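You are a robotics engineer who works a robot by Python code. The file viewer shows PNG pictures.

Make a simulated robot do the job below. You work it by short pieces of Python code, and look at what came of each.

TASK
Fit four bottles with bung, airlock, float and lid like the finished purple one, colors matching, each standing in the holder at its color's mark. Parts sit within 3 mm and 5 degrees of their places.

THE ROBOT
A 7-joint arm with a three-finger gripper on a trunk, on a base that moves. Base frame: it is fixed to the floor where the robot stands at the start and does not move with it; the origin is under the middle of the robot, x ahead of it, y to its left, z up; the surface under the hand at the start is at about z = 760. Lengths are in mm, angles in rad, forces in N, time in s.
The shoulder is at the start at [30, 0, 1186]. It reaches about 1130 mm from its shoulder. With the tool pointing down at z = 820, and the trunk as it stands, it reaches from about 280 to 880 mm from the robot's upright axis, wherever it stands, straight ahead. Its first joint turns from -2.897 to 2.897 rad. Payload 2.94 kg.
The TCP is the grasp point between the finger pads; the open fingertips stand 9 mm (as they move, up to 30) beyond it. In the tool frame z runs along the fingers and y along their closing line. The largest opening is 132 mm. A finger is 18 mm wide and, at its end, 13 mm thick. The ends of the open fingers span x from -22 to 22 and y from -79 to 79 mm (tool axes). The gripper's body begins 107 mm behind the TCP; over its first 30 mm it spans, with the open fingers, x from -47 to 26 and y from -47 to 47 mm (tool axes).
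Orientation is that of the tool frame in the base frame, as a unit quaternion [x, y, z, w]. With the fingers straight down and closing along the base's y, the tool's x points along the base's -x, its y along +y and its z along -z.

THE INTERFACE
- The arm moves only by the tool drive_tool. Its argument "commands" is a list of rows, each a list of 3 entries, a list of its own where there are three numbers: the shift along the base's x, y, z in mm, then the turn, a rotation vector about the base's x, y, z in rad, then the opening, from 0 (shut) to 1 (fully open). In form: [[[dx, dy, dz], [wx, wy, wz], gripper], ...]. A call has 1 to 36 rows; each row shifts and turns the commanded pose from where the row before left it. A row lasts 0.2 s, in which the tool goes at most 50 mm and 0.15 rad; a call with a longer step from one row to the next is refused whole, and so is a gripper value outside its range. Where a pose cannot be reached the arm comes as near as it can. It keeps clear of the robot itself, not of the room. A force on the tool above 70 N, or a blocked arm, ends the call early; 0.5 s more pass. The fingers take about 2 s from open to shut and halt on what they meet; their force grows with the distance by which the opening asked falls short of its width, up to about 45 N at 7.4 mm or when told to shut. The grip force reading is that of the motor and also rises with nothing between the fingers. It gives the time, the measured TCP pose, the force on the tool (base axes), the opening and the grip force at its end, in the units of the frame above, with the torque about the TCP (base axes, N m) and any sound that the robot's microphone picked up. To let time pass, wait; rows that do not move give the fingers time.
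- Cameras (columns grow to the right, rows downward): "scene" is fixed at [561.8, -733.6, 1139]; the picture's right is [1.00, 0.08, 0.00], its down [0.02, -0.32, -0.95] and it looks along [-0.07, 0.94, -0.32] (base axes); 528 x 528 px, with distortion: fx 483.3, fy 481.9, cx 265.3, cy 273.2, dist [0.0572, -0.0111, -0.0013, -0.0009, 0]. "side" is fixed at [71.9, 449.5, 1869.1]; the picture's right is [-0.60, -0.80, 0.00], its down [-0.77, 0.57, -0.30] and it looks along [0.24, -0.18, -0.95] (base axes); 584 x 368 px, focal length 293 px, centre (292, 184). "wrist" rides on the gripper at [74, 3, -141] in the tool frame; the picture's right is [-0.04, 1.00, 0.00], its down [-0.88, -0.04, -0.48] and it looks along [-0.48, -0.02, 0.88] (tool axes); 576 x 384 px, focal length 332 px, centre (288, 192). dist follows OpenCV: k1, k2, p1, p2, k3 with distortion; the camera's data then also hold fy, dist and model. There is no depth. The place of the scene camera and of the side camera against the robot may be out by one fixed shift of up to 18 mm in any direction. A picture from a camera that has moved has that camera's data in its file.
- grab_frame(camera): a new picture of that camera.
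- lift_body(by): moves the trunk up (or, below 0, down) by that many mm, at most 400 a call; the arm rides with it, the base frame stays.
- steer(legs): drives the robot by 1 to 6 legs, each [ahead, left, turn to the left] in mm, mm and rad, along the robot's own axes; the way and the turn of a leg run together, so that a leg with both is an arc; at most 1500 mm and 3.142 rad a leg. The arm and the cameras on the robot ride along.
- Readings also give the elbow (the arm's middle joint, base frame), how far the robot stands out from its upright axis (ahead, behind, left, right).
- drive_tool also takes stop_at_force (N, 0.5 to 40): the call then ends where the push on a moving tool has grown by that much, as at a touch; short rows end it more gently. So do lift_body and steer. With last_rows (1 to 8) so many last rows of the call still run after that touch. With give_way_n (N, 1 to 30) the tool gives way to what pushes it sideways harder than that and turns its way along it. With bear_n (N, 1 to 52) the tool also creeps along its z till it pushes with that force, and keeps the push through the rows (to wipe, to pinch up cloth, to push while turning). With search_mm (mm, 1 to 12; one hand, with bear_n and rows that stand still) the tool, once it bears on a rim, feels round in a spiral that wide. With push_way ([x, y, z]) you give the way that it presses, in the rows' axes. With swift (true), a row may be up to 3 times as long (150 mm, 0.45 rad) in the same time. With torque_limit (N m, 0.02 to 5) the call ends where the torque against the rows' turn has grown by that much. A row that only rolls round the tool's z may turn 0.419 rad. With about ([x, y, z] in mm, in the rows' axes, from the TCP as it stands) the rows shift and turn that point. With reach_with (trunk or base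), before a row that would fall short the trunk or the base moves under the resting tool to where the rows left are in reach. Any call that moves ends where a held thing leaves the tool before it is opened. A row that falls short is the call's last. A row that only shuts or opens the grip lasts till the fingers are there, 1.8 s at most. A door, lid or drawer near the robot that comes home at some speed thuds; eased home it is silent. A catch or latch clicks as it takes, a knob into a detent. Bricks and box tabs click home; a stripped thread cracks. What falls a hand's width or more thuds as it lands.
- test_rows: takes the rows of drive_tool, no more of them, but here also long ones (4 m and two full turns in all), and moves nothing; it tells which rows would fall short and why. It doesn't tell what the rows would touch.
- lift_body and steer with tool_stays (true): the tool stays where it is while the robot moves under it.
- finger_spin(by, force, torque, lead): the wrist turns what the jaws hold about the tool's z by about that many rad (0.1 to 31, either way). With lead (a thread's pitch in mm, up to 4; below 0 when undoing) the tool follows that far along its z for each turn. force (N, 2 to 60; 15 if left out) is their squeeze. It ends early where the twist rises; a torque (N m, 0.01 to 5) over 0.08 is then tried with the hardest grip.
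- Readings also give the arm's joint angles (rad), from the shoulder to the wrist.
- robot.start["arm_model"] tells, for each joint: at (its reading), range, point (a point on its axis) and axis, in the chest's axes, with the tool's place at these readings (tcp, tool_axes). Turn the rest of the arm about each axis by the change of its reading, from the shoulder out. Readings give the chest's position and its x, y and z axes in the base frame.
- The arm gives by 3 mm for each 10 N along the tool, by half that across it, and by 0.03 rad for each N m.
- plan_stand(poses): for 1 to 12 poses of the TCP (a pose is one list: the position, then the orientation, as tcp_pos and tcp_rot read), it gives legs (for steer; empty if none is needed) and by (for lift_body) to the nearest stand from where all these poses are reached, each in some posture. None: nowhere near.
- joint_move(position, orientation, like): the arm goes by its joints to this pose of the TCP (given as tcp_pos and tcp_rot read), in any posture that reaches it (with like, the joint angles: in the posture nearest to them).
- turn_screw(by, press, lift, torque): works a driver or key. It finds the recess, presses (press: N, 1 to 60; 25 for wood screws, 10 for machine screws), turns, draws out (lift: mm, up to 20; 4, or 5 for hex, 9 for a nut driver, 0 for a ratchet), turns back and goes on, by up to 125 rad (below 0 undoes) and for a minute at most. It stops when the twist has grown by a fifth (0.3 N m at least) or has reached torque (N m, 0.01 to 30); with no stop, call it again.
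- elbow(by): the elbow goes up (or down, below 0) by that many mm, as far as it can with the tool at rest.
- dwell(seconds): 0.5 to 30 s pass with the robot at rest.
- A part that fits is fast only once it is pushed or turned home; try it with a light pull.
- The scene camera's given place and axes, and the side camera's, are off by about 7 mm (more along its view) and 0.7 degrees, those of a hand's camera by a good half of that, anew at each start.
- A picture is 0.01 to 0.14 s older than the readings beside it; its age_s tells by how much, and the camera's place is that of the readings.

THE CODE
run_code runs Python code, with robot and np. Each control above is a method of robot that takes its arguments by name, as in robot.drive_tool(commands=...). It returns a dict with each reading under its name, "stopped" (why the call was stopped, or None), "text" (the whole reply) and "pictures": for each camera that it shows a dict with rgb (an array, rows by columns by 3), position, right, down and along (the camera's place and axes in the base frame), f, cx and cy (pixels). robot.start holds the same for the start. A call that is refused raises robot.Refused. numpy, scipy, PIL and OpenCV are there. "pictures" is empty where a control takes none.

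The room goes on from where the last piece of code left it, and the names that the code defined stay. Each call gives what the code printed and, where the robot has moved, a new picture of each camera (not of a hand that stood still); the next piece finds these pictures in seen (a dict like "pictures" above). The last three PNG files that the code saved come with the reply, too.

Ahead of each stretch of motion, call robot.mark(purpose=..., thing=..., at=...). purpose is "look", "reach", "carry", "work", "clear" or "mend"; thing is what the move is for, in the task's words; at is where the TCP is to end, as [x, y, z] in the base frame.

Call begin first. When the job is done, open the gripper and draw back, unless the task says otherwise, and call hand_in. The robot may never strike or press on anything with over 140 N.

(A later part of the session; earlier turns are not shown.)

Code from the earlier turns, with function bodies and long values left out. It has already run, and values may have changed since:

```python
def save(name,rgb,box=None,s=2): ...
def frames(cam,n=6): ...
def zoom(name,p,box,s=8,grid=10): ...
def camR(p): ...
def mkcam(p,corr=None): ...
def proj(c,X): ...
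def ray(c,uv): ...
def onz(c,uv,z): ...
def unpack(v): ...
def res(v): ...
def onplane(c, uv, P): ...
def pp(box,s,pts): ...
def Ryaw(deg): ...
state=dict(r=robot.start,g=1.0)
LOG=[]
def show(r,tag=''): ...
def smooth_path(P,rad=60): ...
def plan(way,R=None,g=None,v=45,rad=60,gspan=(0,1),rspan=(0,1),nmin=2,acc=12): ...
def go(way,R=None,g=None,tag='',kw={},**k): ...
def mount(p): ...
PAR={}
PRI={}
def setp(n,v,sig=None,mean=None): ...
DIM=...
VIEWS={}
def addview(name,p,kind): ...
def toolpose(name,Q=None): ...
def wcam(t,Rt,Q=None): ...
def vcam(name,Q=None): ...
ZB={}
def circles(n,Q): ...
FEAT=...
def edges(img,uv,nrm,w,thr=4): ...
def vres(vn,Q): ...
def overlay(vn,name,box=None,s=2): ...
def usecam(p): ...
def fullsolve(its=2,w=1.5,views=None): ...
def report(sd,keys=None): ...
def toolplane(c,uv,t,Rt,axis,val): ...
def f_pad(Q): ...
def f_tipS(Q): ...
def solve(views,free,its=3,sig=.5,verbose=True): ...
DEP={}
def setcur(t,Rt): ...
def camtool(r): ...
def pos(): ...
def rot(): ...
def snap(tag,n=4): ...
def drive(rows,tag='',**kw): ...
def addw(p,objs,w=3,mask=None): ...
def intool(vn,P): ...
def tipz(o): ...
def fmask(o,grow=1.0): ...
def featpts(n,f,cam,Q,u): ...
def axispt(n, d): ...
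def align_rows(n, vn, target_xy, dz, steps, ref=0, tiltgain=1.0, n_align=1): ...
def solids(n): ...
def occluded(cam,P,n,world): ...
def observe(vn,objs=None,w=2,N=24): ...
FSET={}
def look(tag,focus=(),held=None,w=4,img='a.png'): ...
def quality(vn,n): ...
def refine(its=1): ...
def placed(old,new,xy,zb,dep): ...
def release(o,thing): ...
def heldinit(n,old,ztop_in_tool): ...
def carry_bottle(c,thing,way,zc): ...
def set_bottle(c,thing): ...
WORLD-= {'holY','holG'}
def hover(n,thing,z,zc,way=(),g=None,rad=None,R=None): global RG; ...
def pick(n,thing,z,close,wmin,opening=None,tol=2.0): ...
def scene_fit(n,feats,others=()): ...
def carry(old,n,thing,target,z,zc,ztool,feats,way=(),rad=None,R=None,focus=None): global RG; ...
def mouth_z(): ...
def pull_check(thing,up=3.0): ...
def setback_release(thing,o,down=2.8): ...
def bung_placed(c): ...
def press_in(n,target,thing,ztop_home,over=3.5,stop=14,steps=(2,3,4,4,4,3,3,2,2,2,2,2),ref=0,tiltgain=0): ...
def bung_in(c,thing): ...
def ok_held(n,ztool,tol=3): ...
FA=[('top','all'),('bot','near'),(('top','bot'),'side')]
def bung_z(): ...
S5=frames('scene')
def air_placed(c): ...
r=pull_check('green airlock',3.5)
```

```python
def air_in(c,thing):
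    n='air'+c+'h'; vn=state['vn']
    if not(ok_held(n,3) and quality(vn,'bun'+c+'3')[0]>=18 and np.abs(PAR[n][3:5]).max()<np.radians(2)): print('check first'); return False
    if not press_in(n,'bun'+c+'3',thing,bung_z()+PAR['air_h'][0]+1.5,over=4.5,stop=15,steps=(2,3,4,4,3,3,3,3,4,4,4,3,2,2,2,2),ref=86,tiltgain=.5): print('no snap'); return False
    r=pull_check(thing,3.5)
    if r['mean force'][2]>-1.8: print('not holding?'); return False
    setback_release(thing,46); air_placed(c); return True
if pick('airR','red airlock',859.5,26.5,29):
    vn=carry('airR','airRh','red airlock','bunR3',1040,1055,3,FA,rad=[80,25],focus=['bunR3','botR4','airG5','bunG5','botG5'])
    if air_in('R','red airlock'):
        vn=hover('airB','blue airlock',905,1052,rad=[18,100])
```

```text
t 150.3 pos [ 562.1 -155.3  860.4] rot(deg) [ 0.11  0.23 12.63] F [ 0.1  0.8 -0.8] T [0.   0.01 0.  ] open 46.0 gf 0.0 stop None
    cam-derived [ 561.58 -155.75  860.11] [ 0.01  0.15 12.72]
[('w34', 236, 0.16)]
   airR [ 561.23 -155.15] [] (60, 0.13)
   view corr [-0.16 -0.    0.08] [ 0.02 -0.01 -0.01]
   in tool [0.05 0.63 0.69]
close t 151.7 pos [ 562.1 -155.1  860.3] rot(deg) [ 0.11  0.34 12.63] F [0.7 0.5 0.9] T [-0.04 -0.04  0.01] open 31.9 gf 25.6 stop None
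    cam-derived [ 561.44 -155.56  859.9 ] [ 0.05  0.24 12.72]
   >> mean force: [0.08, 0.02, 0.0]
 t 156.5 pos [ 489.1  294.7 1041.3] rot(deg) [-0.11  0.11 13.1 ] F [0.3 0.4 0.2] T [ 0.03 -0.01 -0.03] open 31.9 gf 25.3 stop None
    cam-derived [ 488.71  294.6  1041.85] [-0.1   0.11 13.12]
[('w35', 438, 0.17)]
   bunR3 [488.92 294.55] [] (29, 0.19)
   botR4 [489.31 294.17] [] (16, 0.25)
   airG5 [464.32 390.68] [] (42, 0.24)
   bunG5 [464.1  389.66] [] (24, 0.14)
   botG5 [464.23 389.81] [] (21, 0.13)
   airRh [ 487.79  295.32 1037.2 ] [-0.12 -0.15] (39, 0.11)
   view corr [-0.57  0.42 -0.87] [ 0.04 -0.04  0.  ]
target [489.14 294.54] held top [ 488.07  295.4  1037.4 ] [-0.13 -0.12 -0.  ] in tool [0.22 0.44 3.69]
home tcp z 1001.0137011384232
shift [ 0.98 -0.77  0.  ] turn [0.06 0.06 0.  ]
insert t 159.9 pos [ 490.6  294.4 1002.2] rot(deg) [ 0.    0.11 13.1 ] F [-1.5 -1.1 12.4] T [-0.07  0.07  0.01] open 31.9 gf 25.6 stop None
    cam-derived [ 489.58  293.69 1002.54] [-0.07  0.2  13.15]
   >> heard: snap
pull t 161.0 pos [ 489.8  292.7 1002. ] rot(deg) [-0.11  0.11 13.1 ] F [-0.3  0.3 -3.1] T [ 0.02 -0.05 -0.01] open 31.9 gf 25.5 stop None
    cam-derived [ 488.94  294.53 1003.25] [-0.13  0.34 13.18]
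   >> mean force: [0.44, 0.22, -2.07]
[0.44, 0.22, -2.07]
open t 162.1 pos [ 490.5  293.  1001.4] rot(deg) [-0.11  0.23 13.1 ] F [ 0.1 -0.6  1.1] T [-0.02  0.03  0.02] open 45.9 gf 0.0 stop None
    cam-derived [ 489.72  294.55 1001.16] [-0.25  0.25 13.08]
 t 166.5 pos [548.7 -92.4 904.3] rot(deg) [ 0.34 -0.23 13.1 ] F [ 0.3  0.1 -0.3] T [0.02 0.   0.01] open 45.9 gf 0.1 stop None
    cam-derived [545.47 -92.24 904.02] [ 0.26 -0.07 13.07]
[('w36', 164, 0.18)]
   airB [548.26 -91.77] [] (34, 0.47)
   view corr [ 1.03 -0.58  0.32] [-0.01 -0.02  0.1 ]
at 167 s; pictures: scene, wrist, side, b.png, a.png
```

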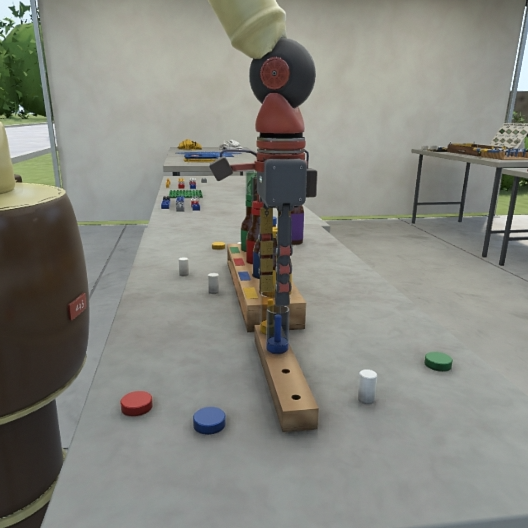

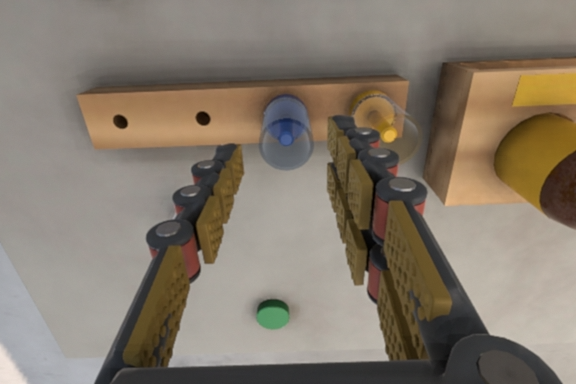

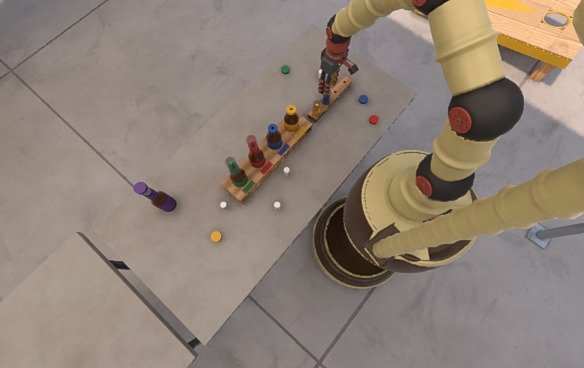

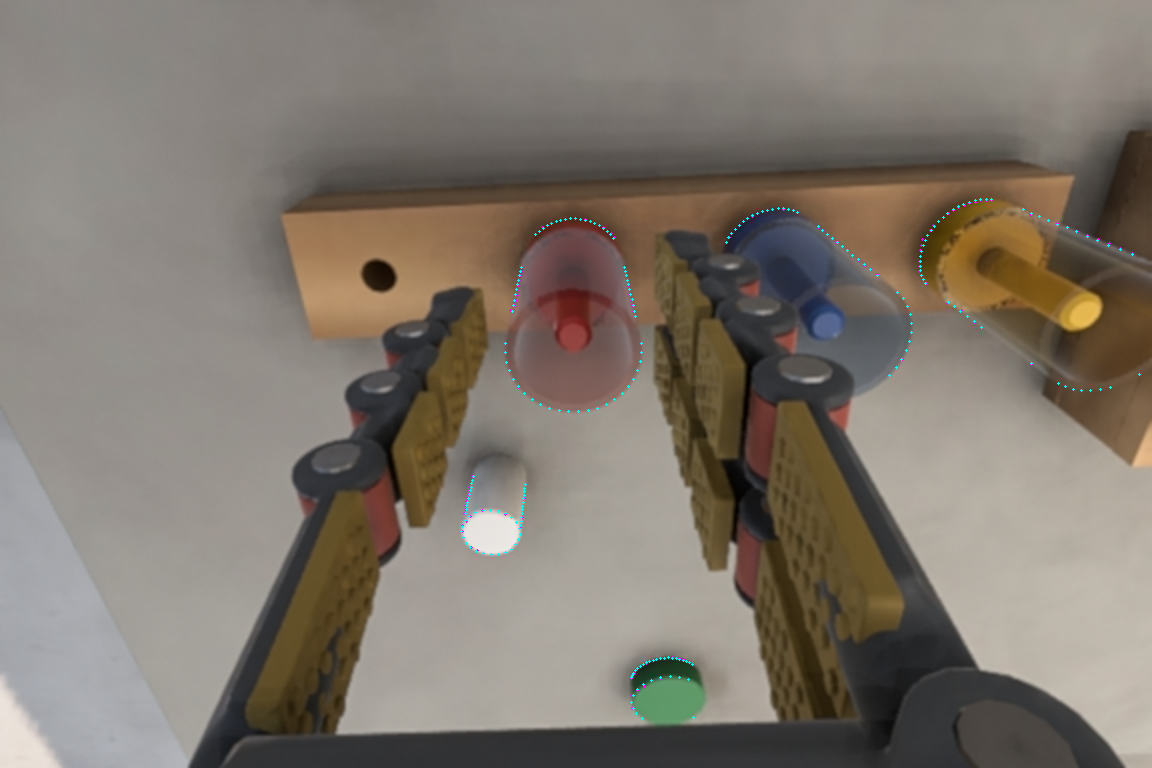

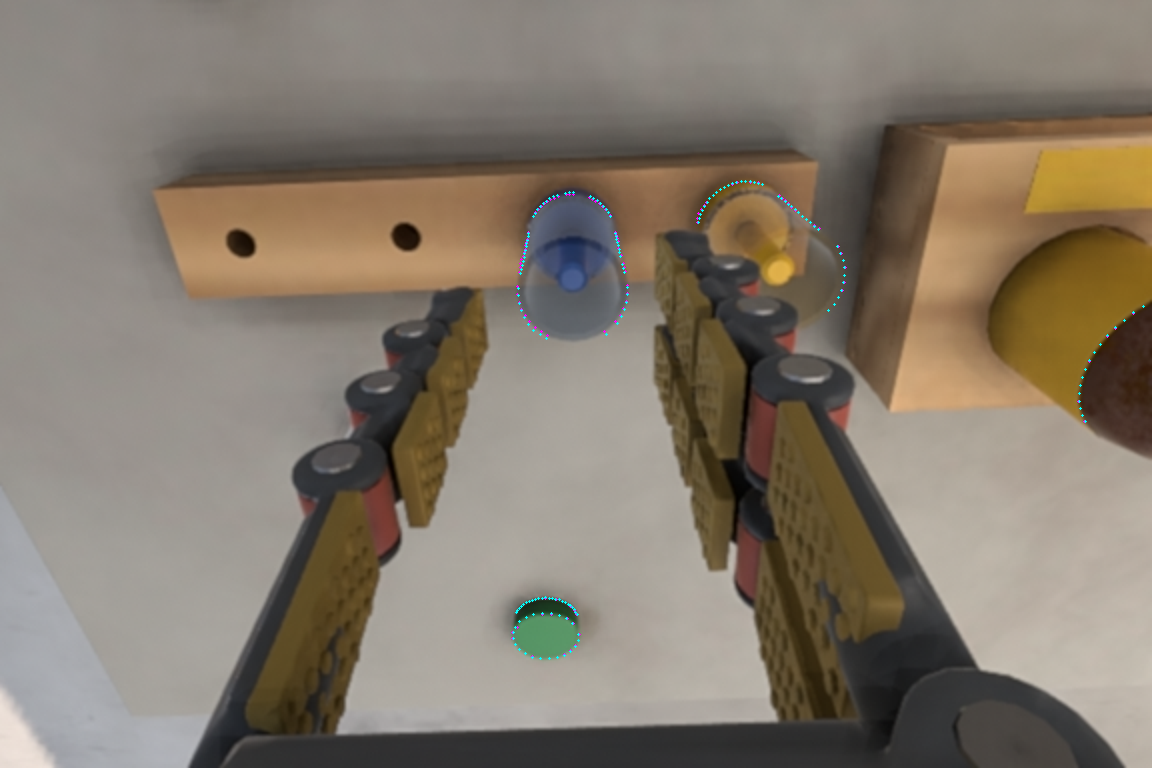

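```python
vn=state['vn']
for k in list(VIEWS[vn]['obs']):
    if k[0]=='airB': del VIEWS[vn]['obs'][k]
refine(); observe(vn,None,1.3); refine(); print(PAR['airB'],quality(vn,'airB'),PAR['v_'+vn])
def look(tag,focus=(),held=None,w=4,img='a.png'):
    p=snap(tag); vn='w%d'%(len(LOG)-1); v=addview(vn,p,'W'); PRI['v_'+vn]=(np.zeros(6),np.array([.6]*3+[.0016]*3)); v['mask']=fmask(p['open'])
    v['world']=set(WORLD)|({held} if held else set())
    v['objs']=[(n,FSET.get(n,FEAT[n[:3]])) for n in sorted(v['world'])]
    observe(vn,None,w); seen_={n for n,_ in v['obs']}; v['objs']=[o for o in v['objs'] if o[0] in seen_ or o[0] in focus or o[0]==held]
    free=['v_'+vn]+list(focus)+([held] if held else []); keep={n:PAR[n].copy() for n in free}; best=None
    for ws in((w,w*.7,2,1.5),(2,1.5,1.5)):
        for n in free: PAR[n]=keep[n].copy()
        for i,ww in enumerate(ws):
            observe(vn,None,ww); solve([vn],free,2,verbose=False)
        r_=vres(vn,PAR); sc=np.sum(np.exp(-.5*(r_/.3)**2))
        if best is None or sc>best[0]: best=(sc,{n:PAR[n].copy() for n in free},dict(v['obs']))
    PAR.update(best[1]); v['obs']=best[2]
    for n in list(focus)+([held] if held else []): print('  ',n,PAR[n][:3],np.degrees(PAR[n][3:5]),quality(vn,n))
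    print('   view corr',PAR['v_'+vn][:3],np.degrees(PAR['v_'+vn][3:]))
    setcur(*toolpose(vn)); overlay(vn,img); state['vn']=vn; return vn
if pick('airB','blue airlock',859.5,26.5,29):
    vn=carry('airB','airBh','blue airlock','bunB3',1040,1055,3,FA,rad=[70,25],focus=['bunB3','botB4','airR5','bunR5','botR5'])
    if air_in('B','blue airlock'):
        vn=hover('airY','yellow airlock',905,1052,rad=[18,60])
```

```text
[546.54 -91.71] (57, 0.19) [ 0.93 -0.22 -0.17 -0.   -0.    0.  ]
 t 167.9 pos [546.7 -92.9 859.2] rot(deg) [ 0.34 -0.23 13.1 ] F [-0.1  0.2  0.3] T [-0.03  0.02  0.01] open 45.9 gf 0.1 stop None
    cam-derived [546.12 -92.91 860.01] [ 0.17  0.   13.04]
   airB [546.5  -92.05] [] (63, 0.14)
   view corr [ 0.59  0.53 -0.61] [ 0.04 -0.12  0.09]
   in tool [ 0.12  0.37 -0.09]
close t 169.4 pos [547.2 -92.4 860.4] rot(deg) [ 0.23 -0.11 13.1 ] F [ 1.2 -0.6  2.2] T [0.03 0.01 0.03] open 31.7 gf 25.9 stop None
    cam-derived [547.27 -91.68 860.48] [ 0.3  -0.04 13.11]
   >> mean force: [-0.15, -0.1, 0.28]
 t 173.5 pos [ 511.4  194.5 1038.7] rot(deg) [-0.11  0.   12.97] F [-1.  -0.4  0.1] T [ 0.02 -0.01 -0.01] open 31.7 gf 25.9 stop None
    cam-derived [ 511.34  193.68 1038.91] [-0.1   0.07 13.01]
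   bunB3 [512.03 195.61] [] (27, 0.24)
   botB4 [512.54 195.97] [] (20, 0.12)
   airR5 [488.07 293.22] [] (43, 0.06)
   bunR5 [488.06 293.27] [] (24, 0.12)
   botR5 [488.27 293.57] [] (21, 0.09)
   airBh [ 510.1   194.93 1035.4 ] [-0.44 -0.21] (41, 0.11)
   view corr [-0.37  0.93 -0.29] [-0.02 -0.09 -0.09]
target [512.13 195.63] held top [ 510.22  194.85 1035.44] [-0.43 -0.19 -0.  ] in tool [0.71 0.56 3.23]
home tcp z 1000.6248623912818
shift [1.77 1.09 0.  ] turn [0.21 0.1  0.  ]
insert t 177.1 pos [ 514.2  196.3 1002.7] rot(deg) [ 0.    0.   12.97] F [-1.7 -1.5 13. ] T [0.01 0.24 0.  ] open 31.7 gf 25.9 stop None
    cam-derived [ 514.65  197.46 1002.52] [-0.03  0.14 12.96]
   >> heard: snap
pull t 178.2 pos [ 513.7  195.8 1002.3] rot(deg) [-0.11  0.   12.97] F [-0.7  1.  -3.2] T [ 0.03 -0.02  0.01] open 31.7 gf 26.0 stop None
    cam-derived [ 513.24  196.02 1002.24] [-0.15  0.04 12.98]
   >> mean force: [-0.22, 0.32, -2.78]
[-0.22, 0.32, -2.78]
open t 179.3 pos [ 514.5  196.1 1001.3] rot(deg) [-0.23  0.   12.97] F [0.3 0.1 0.3] T [-0.01  0.01 -0.04] open 46.2 gf 0.0 stop None
    cam-derived [ 512.95  196.71 1000.48] [-0.24  0.08 12.99]
 t 182.4 pos [533.3 -30.8 905.4] rot(deg) [ 0.23  0.   12.86] F [-0.3 -0.8 -0.3] T [0. 0. 0.] open 46.2 gf 0.0 stop None
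    cam-derived [532.24 -29.77 904.89] [ 0.13  0.1  12.85]
   airY [532.16 -28.16] [] (53, 0.2)
   view corr [-0.52  0.35  0.65] [-0.04  0.01 -0.03]
at 182 s; pictures: scene, wrist, side, b.png, a.png
```

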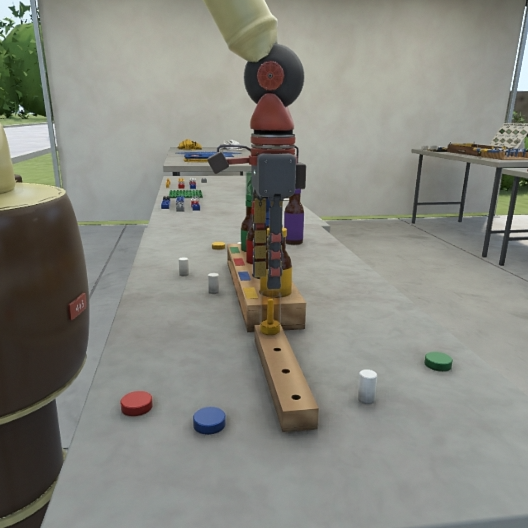

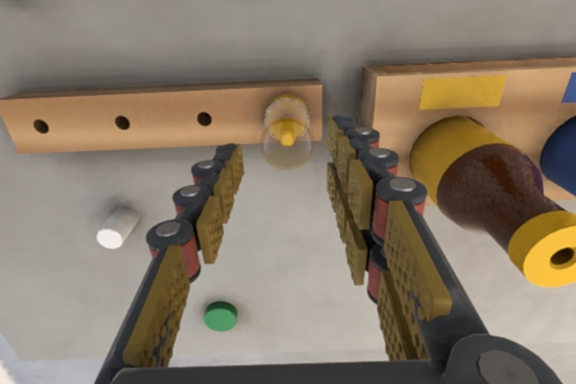

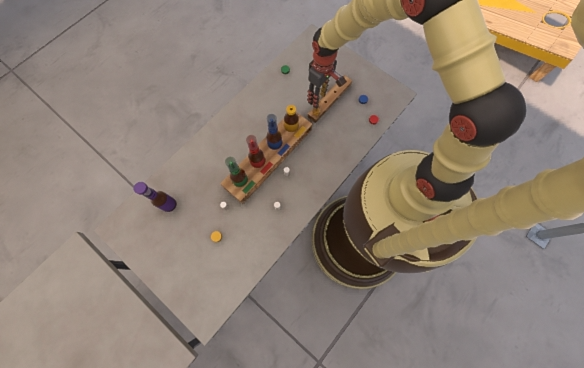

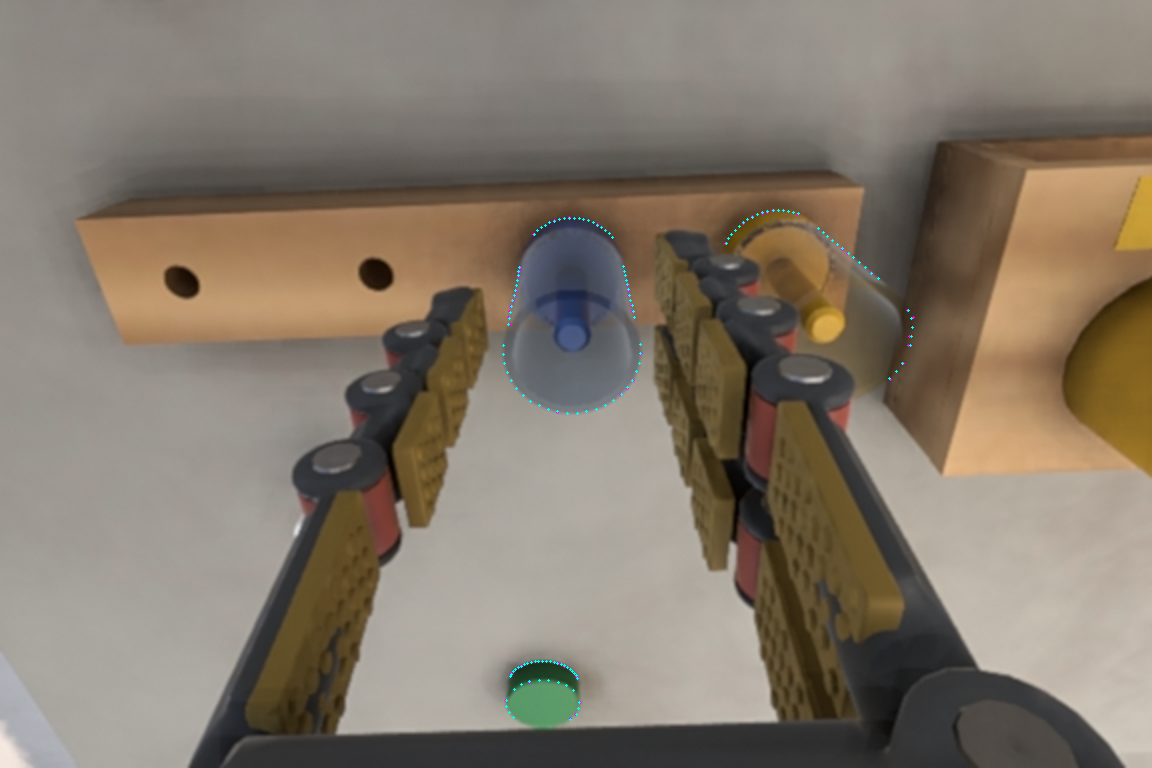

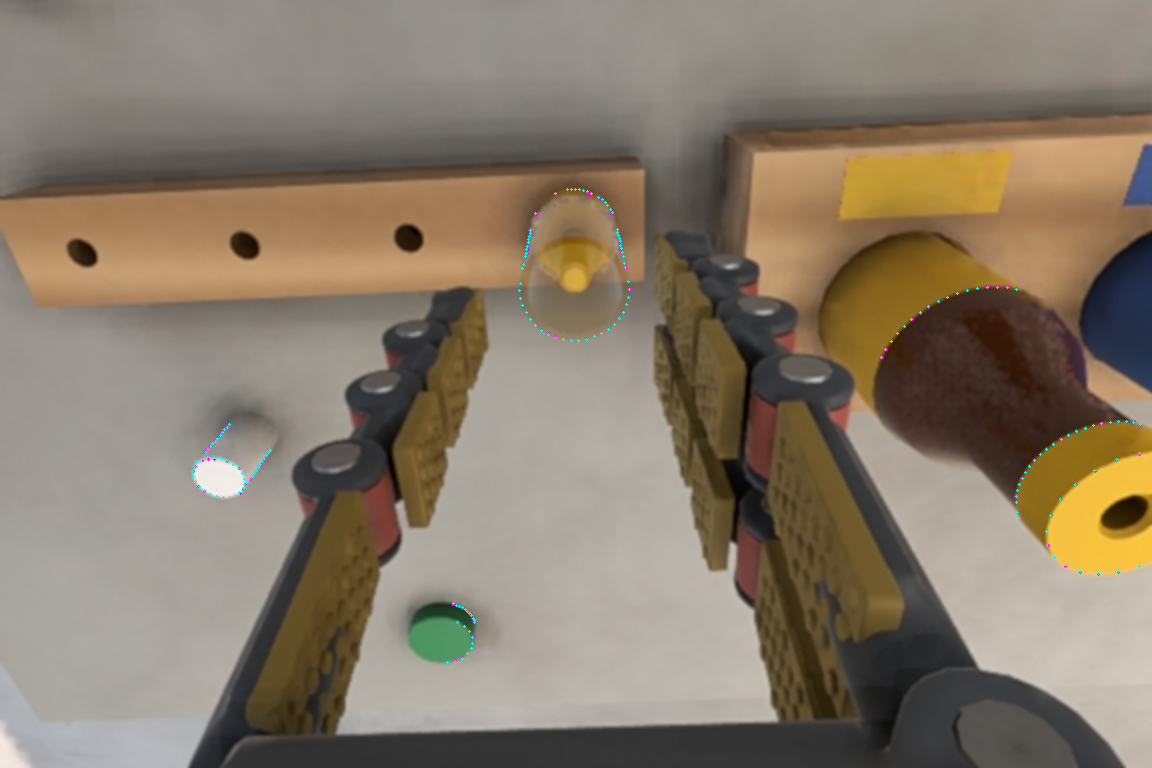

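```python
if pick('airY','yellow airlock',859.5,26.5,29):
    vn=carry('airY','airYh','yellow airlock','bunY3',1040,1052,3,FA,rad=[50,20],focus=['bunY3','botY4','airB5','bunB5','botB5'])
    if air_in('Y','yellow airlock'):
        vn=hover('floD','float',862,1052,rad=[18,140],g=38/132)
```

```text
t 183.9 pos [534.9 -28.8 860.2] rot(deg) [ 0.23  0.   12.74] F [-0.5 -0.3  0.7] T [ 0.01 -0.01 -0.01] open 46.2 gf 0.1 stop None
    cam-derived [532.42 -27.99 860.  ] [ 0.23  0.02 12.79]
   airY [532.32 -28.53] [] (62, 0.23)
   view corr [ 0.44  0.18 -0.23] [0.   0.06 0.05]
   in tool [ 0.69 -0.58  0.27]
close t 185.4 pos [533.2 -27.8 859.9] rot(deg) [ 0.11 -0.11 12.86] F [-1.2 -0.9  2.4] T [-0.07  0.1   0.03] open 32.3 gf 25.6 stop None
    cam-derived [533.27 -27.52 859.34] [-0.01 -0.19 12.87]
   >> mean force: [0.05, -0.06, 0.81]
 t 188.1 pos [ 533.2   97.  1040.5] rot(deg) [ 0.   -0.11 12.86] F [ 0.1 -0.5 -1.3] T [ 0.04  0.01 -0.01] open 32.3 gf 25.7 stop None
    cam-derived [ 533.63   96.33 1039.16] [ 0.03 -0.05 12.79]
   bunY3 [534.29  97.42] [] (32, 0.1)
   botY4 [534.76  97.48] [] (21, 0.07)
   airB5 [512.2  195.02] [] (44, 0.09)
   bunB5 [512.13 194.83] [] (24, 0.1)
   botB5 [512.44 195.16] [] (21, 0.12)
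   airYh [ 532.29   97.06 1036.66] [-0.23 -0.19] (40, 0.13)
   view corr [-0.37  0.55  1.6 ] [-0.04 -0.02  0.01]
target [534.34  97.26] held top [ 532.24   96.83 1036.67] [-0.19 -0.21  0.  ] in tool [0.95 0.43 4.  ]
home tcp z 1001.3236857854778
shift [1.95 0.57 0.  ] turn [0.09 0.11 0.  ]
insert t 191.5 pos [ 535.7   97.8 1002.8] rot(deg) [ 0.11  0.23 13.21] F [-2.1 -1.1 14.1] T [-0.07  0.25  0.01] open 32.3 gf 26.6 stop None
    cam-derived [ 536.79   96.66 1000.96] [ 0.01  0.27 13.14]
   >> heard: snap
pull t 192.6 pos [ 535.3   96.7 1004.4] rot(deg) [ 0.23  0.11 13.1 ] F [-0.4  0.3 -3. ] T [ 0.   -0.04  0.  ] open 32.3 gf 26.0 stop None
    cam-derived [ 536.25   97.34 1003.95] [ 0.24  0.06 13.11]
   >> mean force: [-0.09, -0.4, -3.06]
[-0.09, -0.4, -3.06]
open t 193.7 pos [ 537.    97.8 1001.2] rot(deg) [ 0.23  0.23 13.1 ] F [-0.1  0.4  0. ] T [-0.02 -0.05 -0.01] open 46.5 gf 0.0 stop None
    cam-derived [ 534.72   97.69 1001.83] [ 0.01  0.21 13.16]
 t 197.8 pos [ 673.1 -168.8  861.8] rot(deg) [ 0.34  0.   13.21] F [0.3 0.4 0. ] T [-0.01  0.    0.01] open 37.9 gf 0.1 stop None
    cam-derived [ 672.28 -169.42  862.49] [ 0.38  0.04 13.03]
   floD [ 671.74 -168.94] [] (41, 0.2)
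   view corr [-0.  0. -0.] [-0.02 -0.01  0.  ]
at 198 s; pictures: scene, wrist, side, b.png, a.png
```

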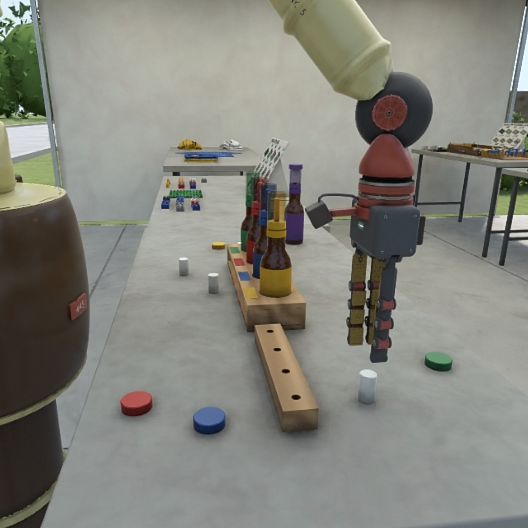

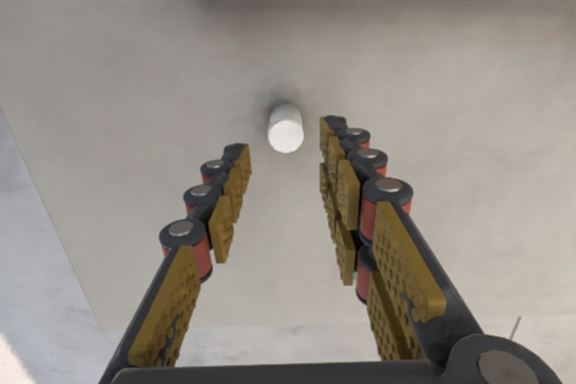

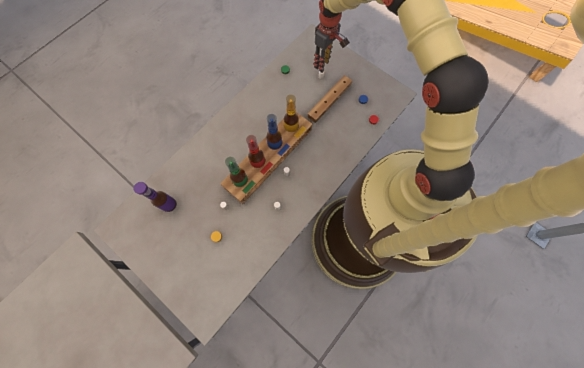

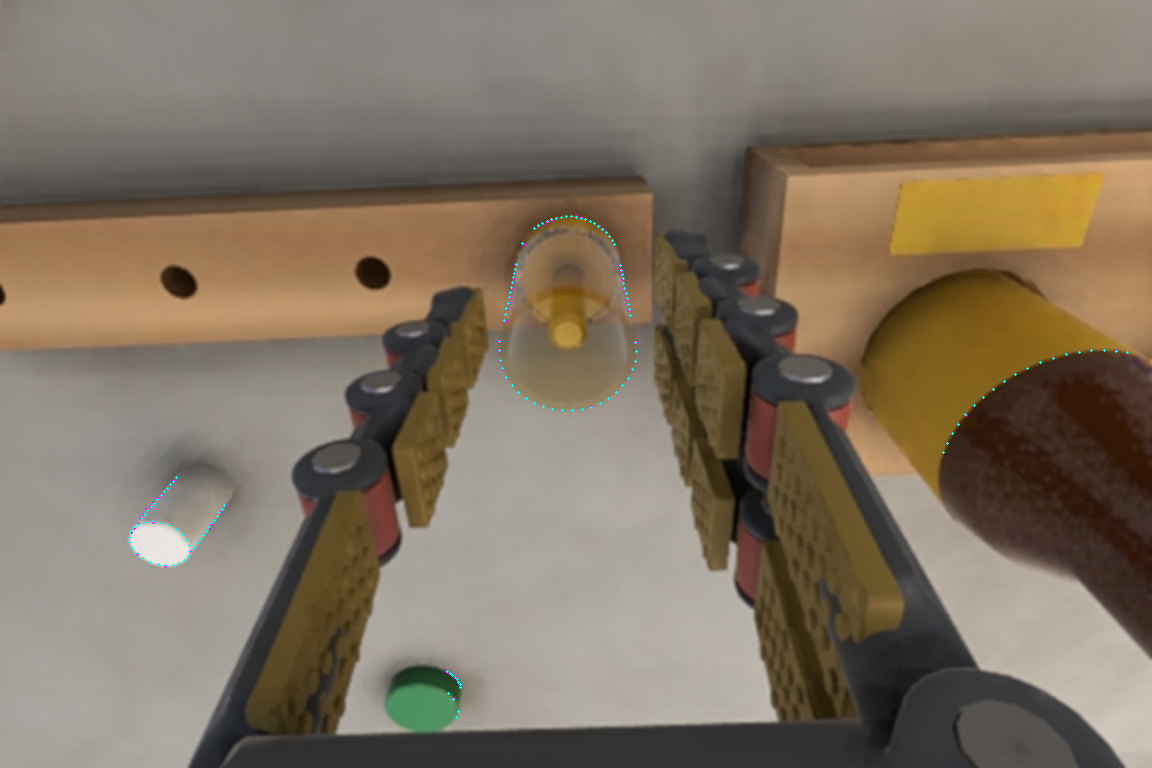

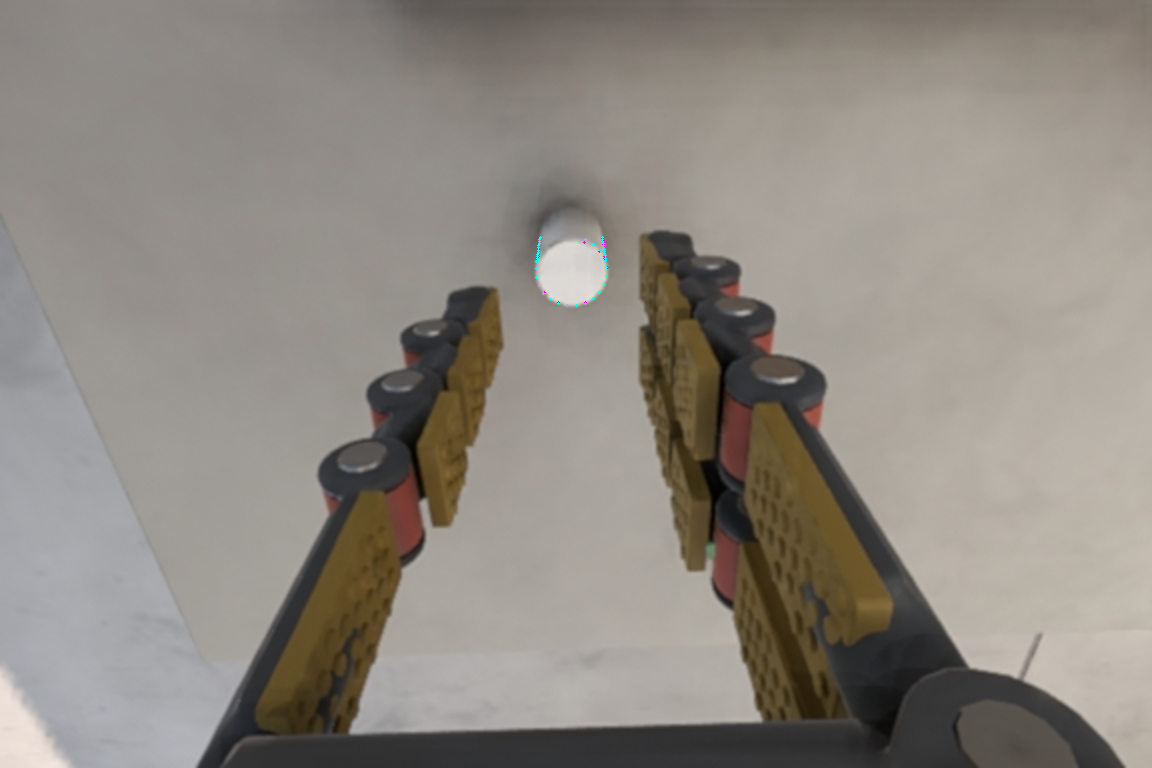

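```python
refine()
FF=[('top','all'),('bot','near'),(('top','bot'),'side')]
for c in 'YBRG': FSET['air'+c+'5']=[('top','all'),(('top','bot'),'side')]
if pick('floD','float',818.5,17.5,19):
    vn=carry('floD','floDh','float','airY5',1072,1085,18.2,FF,rad=[130,20],focus=['airY5','bunY5','botY5'])
    S5=frames('scene'); zoom('c.png',S5,(235,140,315,250),9,5)
```

```text
t 199.3 pos [ 670.7 -168.1  818.3] rot(deg) [ 0.    0.11 13.1 ] F [0.4 0.3 0.2] T [ 0.01  0.03 -0.03] open 37.9 gf 0.0 stop None
    cam-derived [ 671.98 -168.55  817.86] [ 0.04  0.11 13.05]
   floD [ 671.61 -169.3 ] [] (29, 0.12)
   view corr [-0.    0.    0.11] [ 0. -0. -0.]
   in tool [ 0.54 -0.65 -0.53]
close t 200.8 pos [ 670.5 -168.2  818.6] rot(deg) [ 0.   -0.23 13.1 ] F [ 0.  -0.1  0.5] T [-0.01 -0.01  0.03] open 22.2 gf 21.0 stop None
    cam-derived [ 671.42 -167.99  816.68] [-0.06 -0.22 13.06]
   >> mean force: [-0.06, -0.05, 0.08]
 t 205.2 pos [ 536.9   97.  1072.6] rot(deg) [ 0.   0.  13.1] F [-0.1 -0.6  0.7] T [-0.02  0.02 -0.01] open 21.7 gf 21.2 stop None
    cam-derived [ 535.94   97.45 1073.45] [ 0.01  0.04 13.17]
   airY5 [533.84  98.51] [] (20, 0.22)
   bunY5 [533.56  98.32] [] (24, 0.19)
   botY5 [534.13  98.52] [] (19, 0.13)
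   floDh [ 535.16   97.67 1054.59] [-0.13  0.46] (32, 0.07)
   view corr [-0.18  0.2  -0.72] [-0.06 -0.03 -0.08]
target [533.87  98.43] held top [ 535.26   97.57 1054.68] [-0.14  0.47  0.  ] in tool [ 0.54  0.15 18.16]
at 205 s; pictures: scene, wrist, side, b.png, a.png, c.png
```

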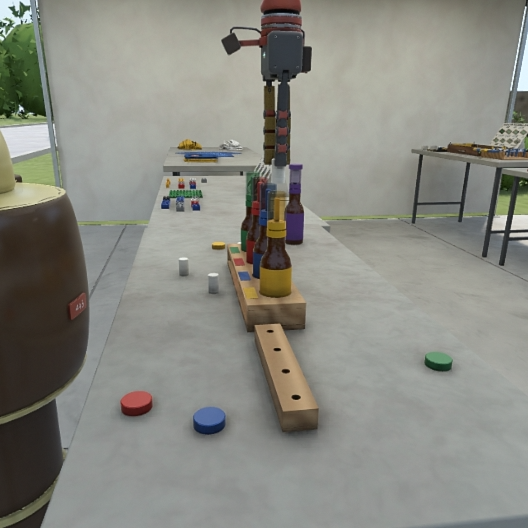

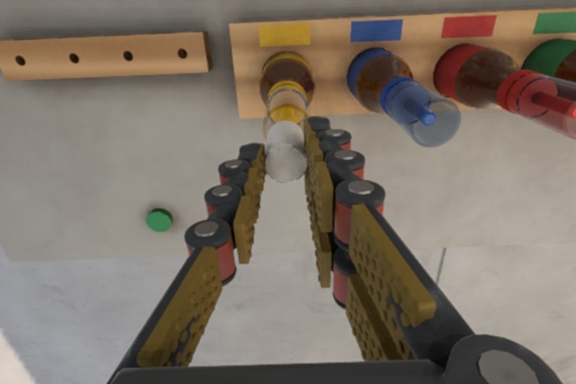

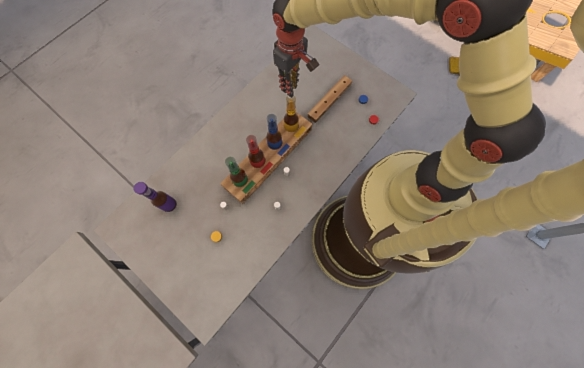

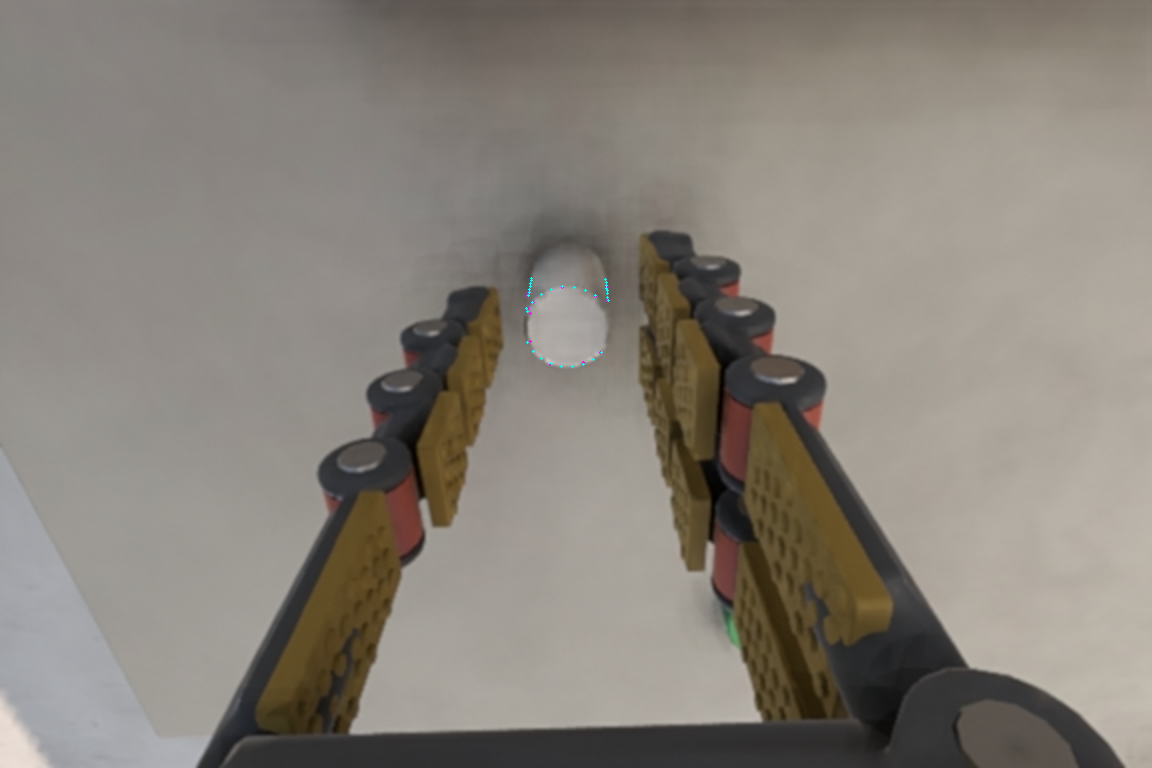

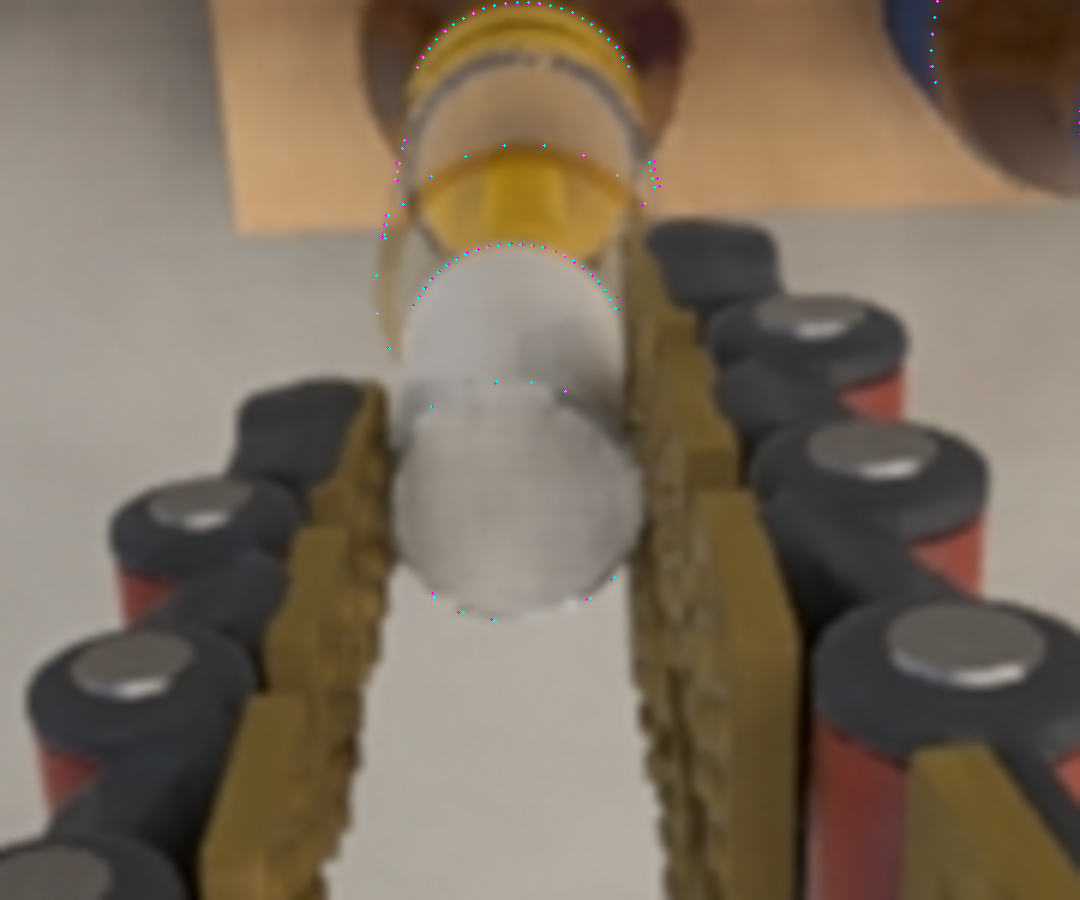

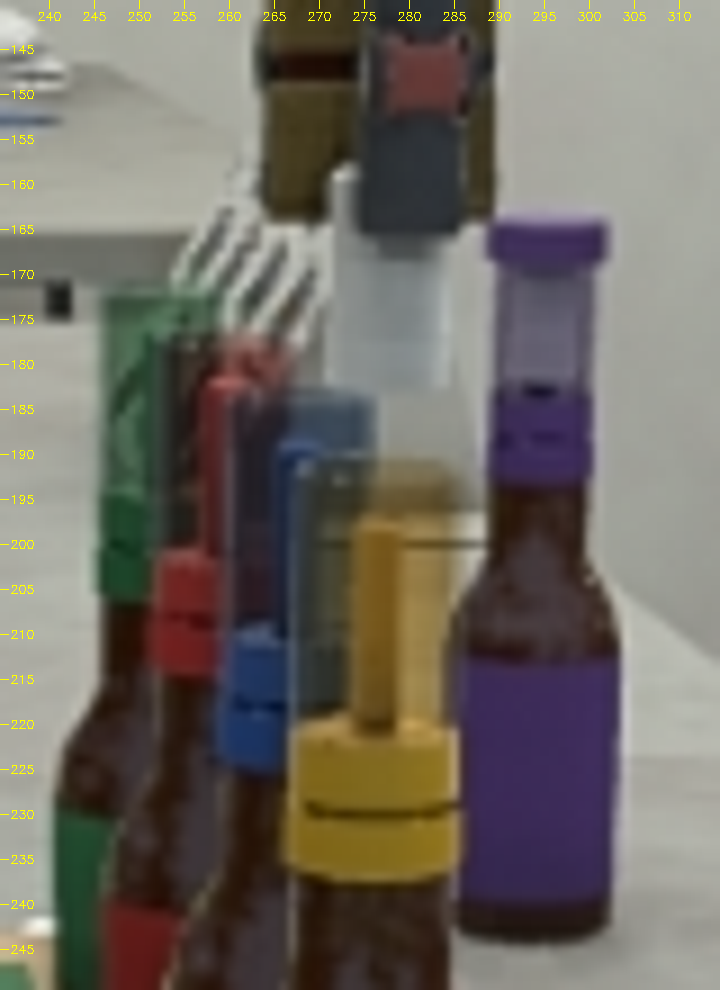

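```python
def rim_z(): return bung_z()+PAR['air_s'][0]+PAR['air_h'][0]
print(PAR['air_s'],rim_z())
def float_in(n,c):
    vn=state['vn']; zend=rim_z()+29.6+2
    robot.mark(purpose='carry',thing='float',at=list(np.r_[PAR['air'+c+'5'],zend]))
    rows=align_rows(n,vn,PAR['air'+c+'5'],pos()[2]-zend,[2,3,4,5,5,5,5,5,4,3,2],ref=25,tiltgain=0)
    r=drive(rows,'lower',stop_at_force=3)
    if r['stopped'] and pos()[2]>zend+3: return False
    release(38,'float'); return True
okk=float_in('floDh','Y')
p=snap('floD in'); zoom('a.png',p,(200,70,380,220),6)
S5=frames('scene'); zoom('c.png',S5,(235,140,315,250),9,5)
```

```text
[3.16] 999.03705700922
shift [-1.18  0.92  0.  ] turn [ 0. -0.  0.]
lower t 207.9 pos [ 534.5   97.3 1031.1] rot(deg) [ 0.   -0.11 13.1 ] F [-0.1 -0.2  0.5] T [ 0.    0.02 -0.01] open 21.7 gf 20.8 stop None
    cam-derived [ 533.62   97.94 1029.87] [-0.02  0.02 13.05]
open t 208.9 pos [ 535.    98.6 1030.1] rot(deg) [ 0.   0.  13.1] F [ 0.2 -1.3  0.5] T [0.   0.03 0.01] open 37.9 gf 0.1 stop None
    cam-derived [ 532.68   97.93 1029.91] [-0.01 -0.01 13.11]
   >> mean force: [0.0, 0.34, 0.04]
at 209 s; pictures: scene, wrist, side, a.png, c.png
```

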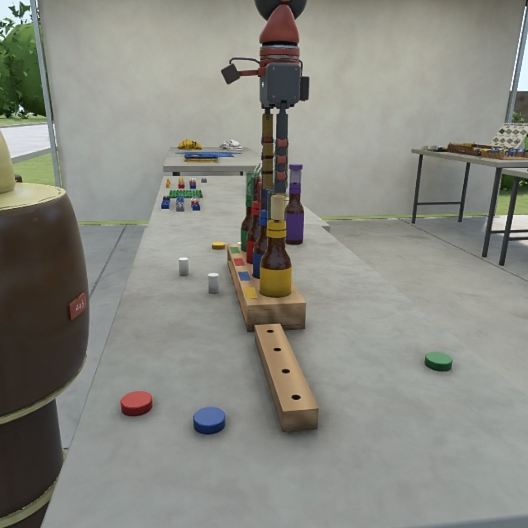

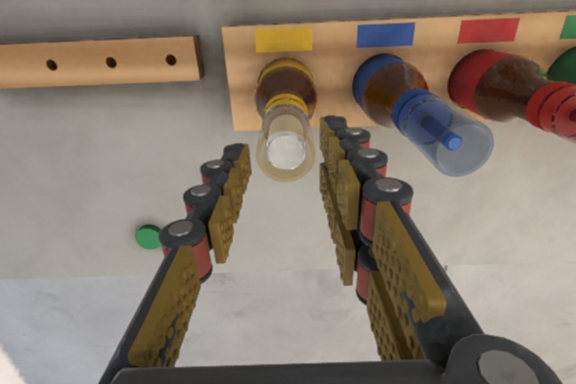

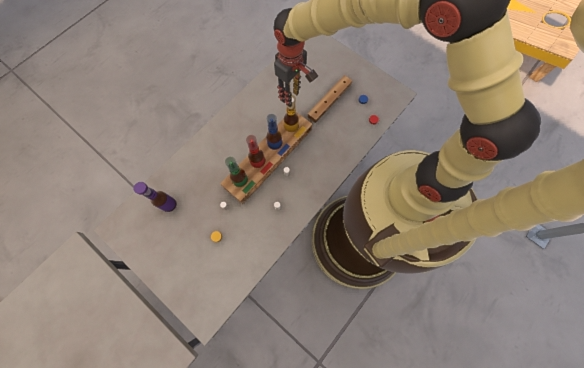

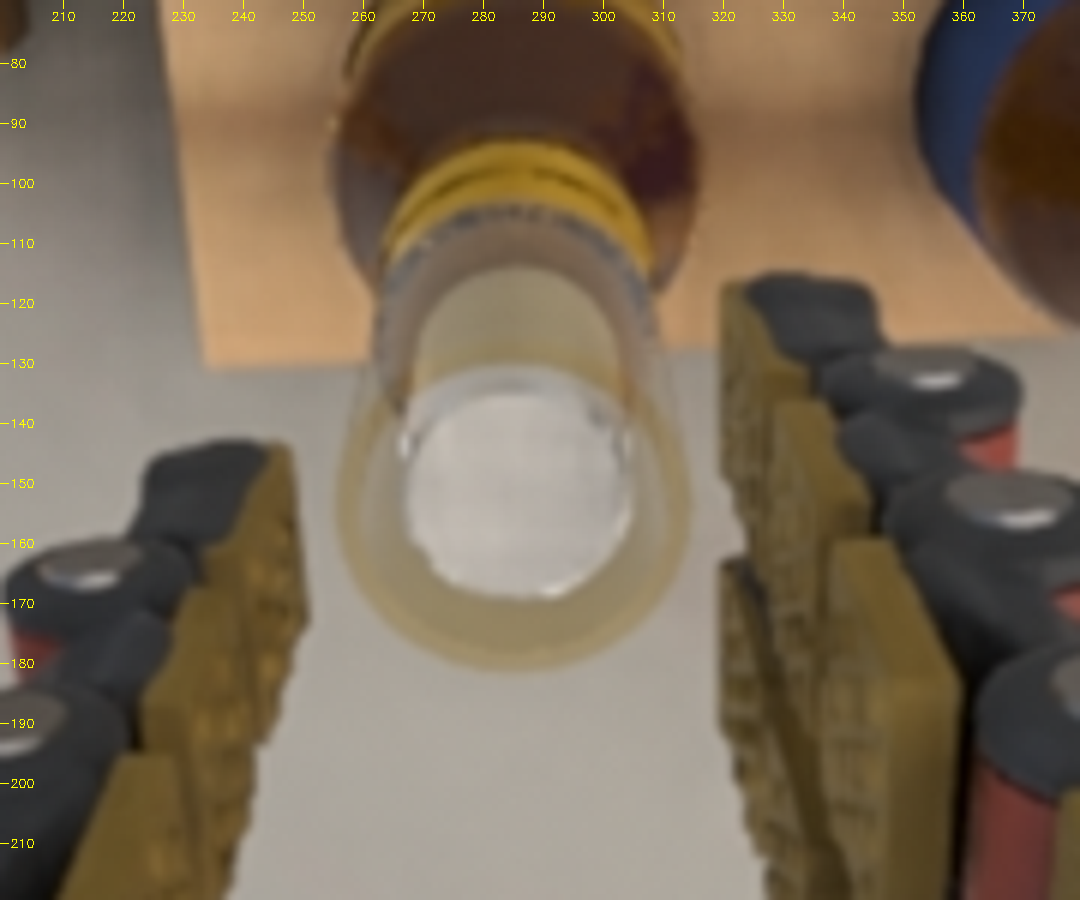

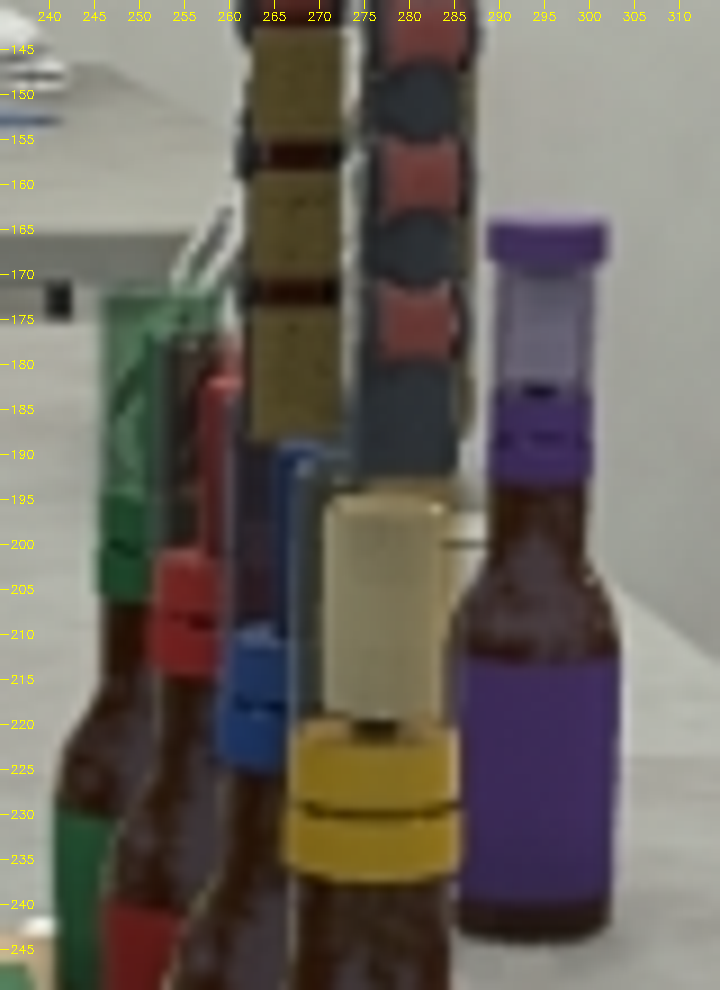

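```python
def check_float(c):
    p=LOG[-1]; n='flo'+c+'6'; setp(n,np.r_[PAR['air'+c+'5'],rim_z()-6,0,0,0],[3,3,3,.05,.05,.001])
    a='air'+c+'5'
    vn=addw(p,[(a,[('top','far'),(('top','bot'),'side')]),('bun'+c+'5',[('bot','near')]),('bot'+c+'5',[('l1','near')]),(n,FF)],2.5,fmask(p['open']))
    for w in(2.5,2,1.5):
        observe(vn,None,w); solve([vn],['v_'+vn,n],2,verbose=False)
    print('float rel. to tube: top',PAR[n][:2]-PAR[a],'z',PAR[n][2]-rim_z(),'tilt',np.degrees(PAR[n][3:5]),'bottom',axispt(n,39)[:2]-PAR[a],quality(vn,n),quality(vn,a))
    overlay(vn,'a.png',(230,80,340,190),9); setcur(*toolpose(vn)); state['vn']=vn
    for k in list(VIEWS[vn]['obs']):
        if k[0]==n: del VIEWS[vn]['obs'][k]
check_float('Y')
```

```text
float rel. to tube: top [3.34 0.85] z -11.84930380878302 tilt [-0.73  2.04] bottom [1.95 0.35] (54, 0.21) (38, 0.18)
at 209 s; pictures: a.png
```

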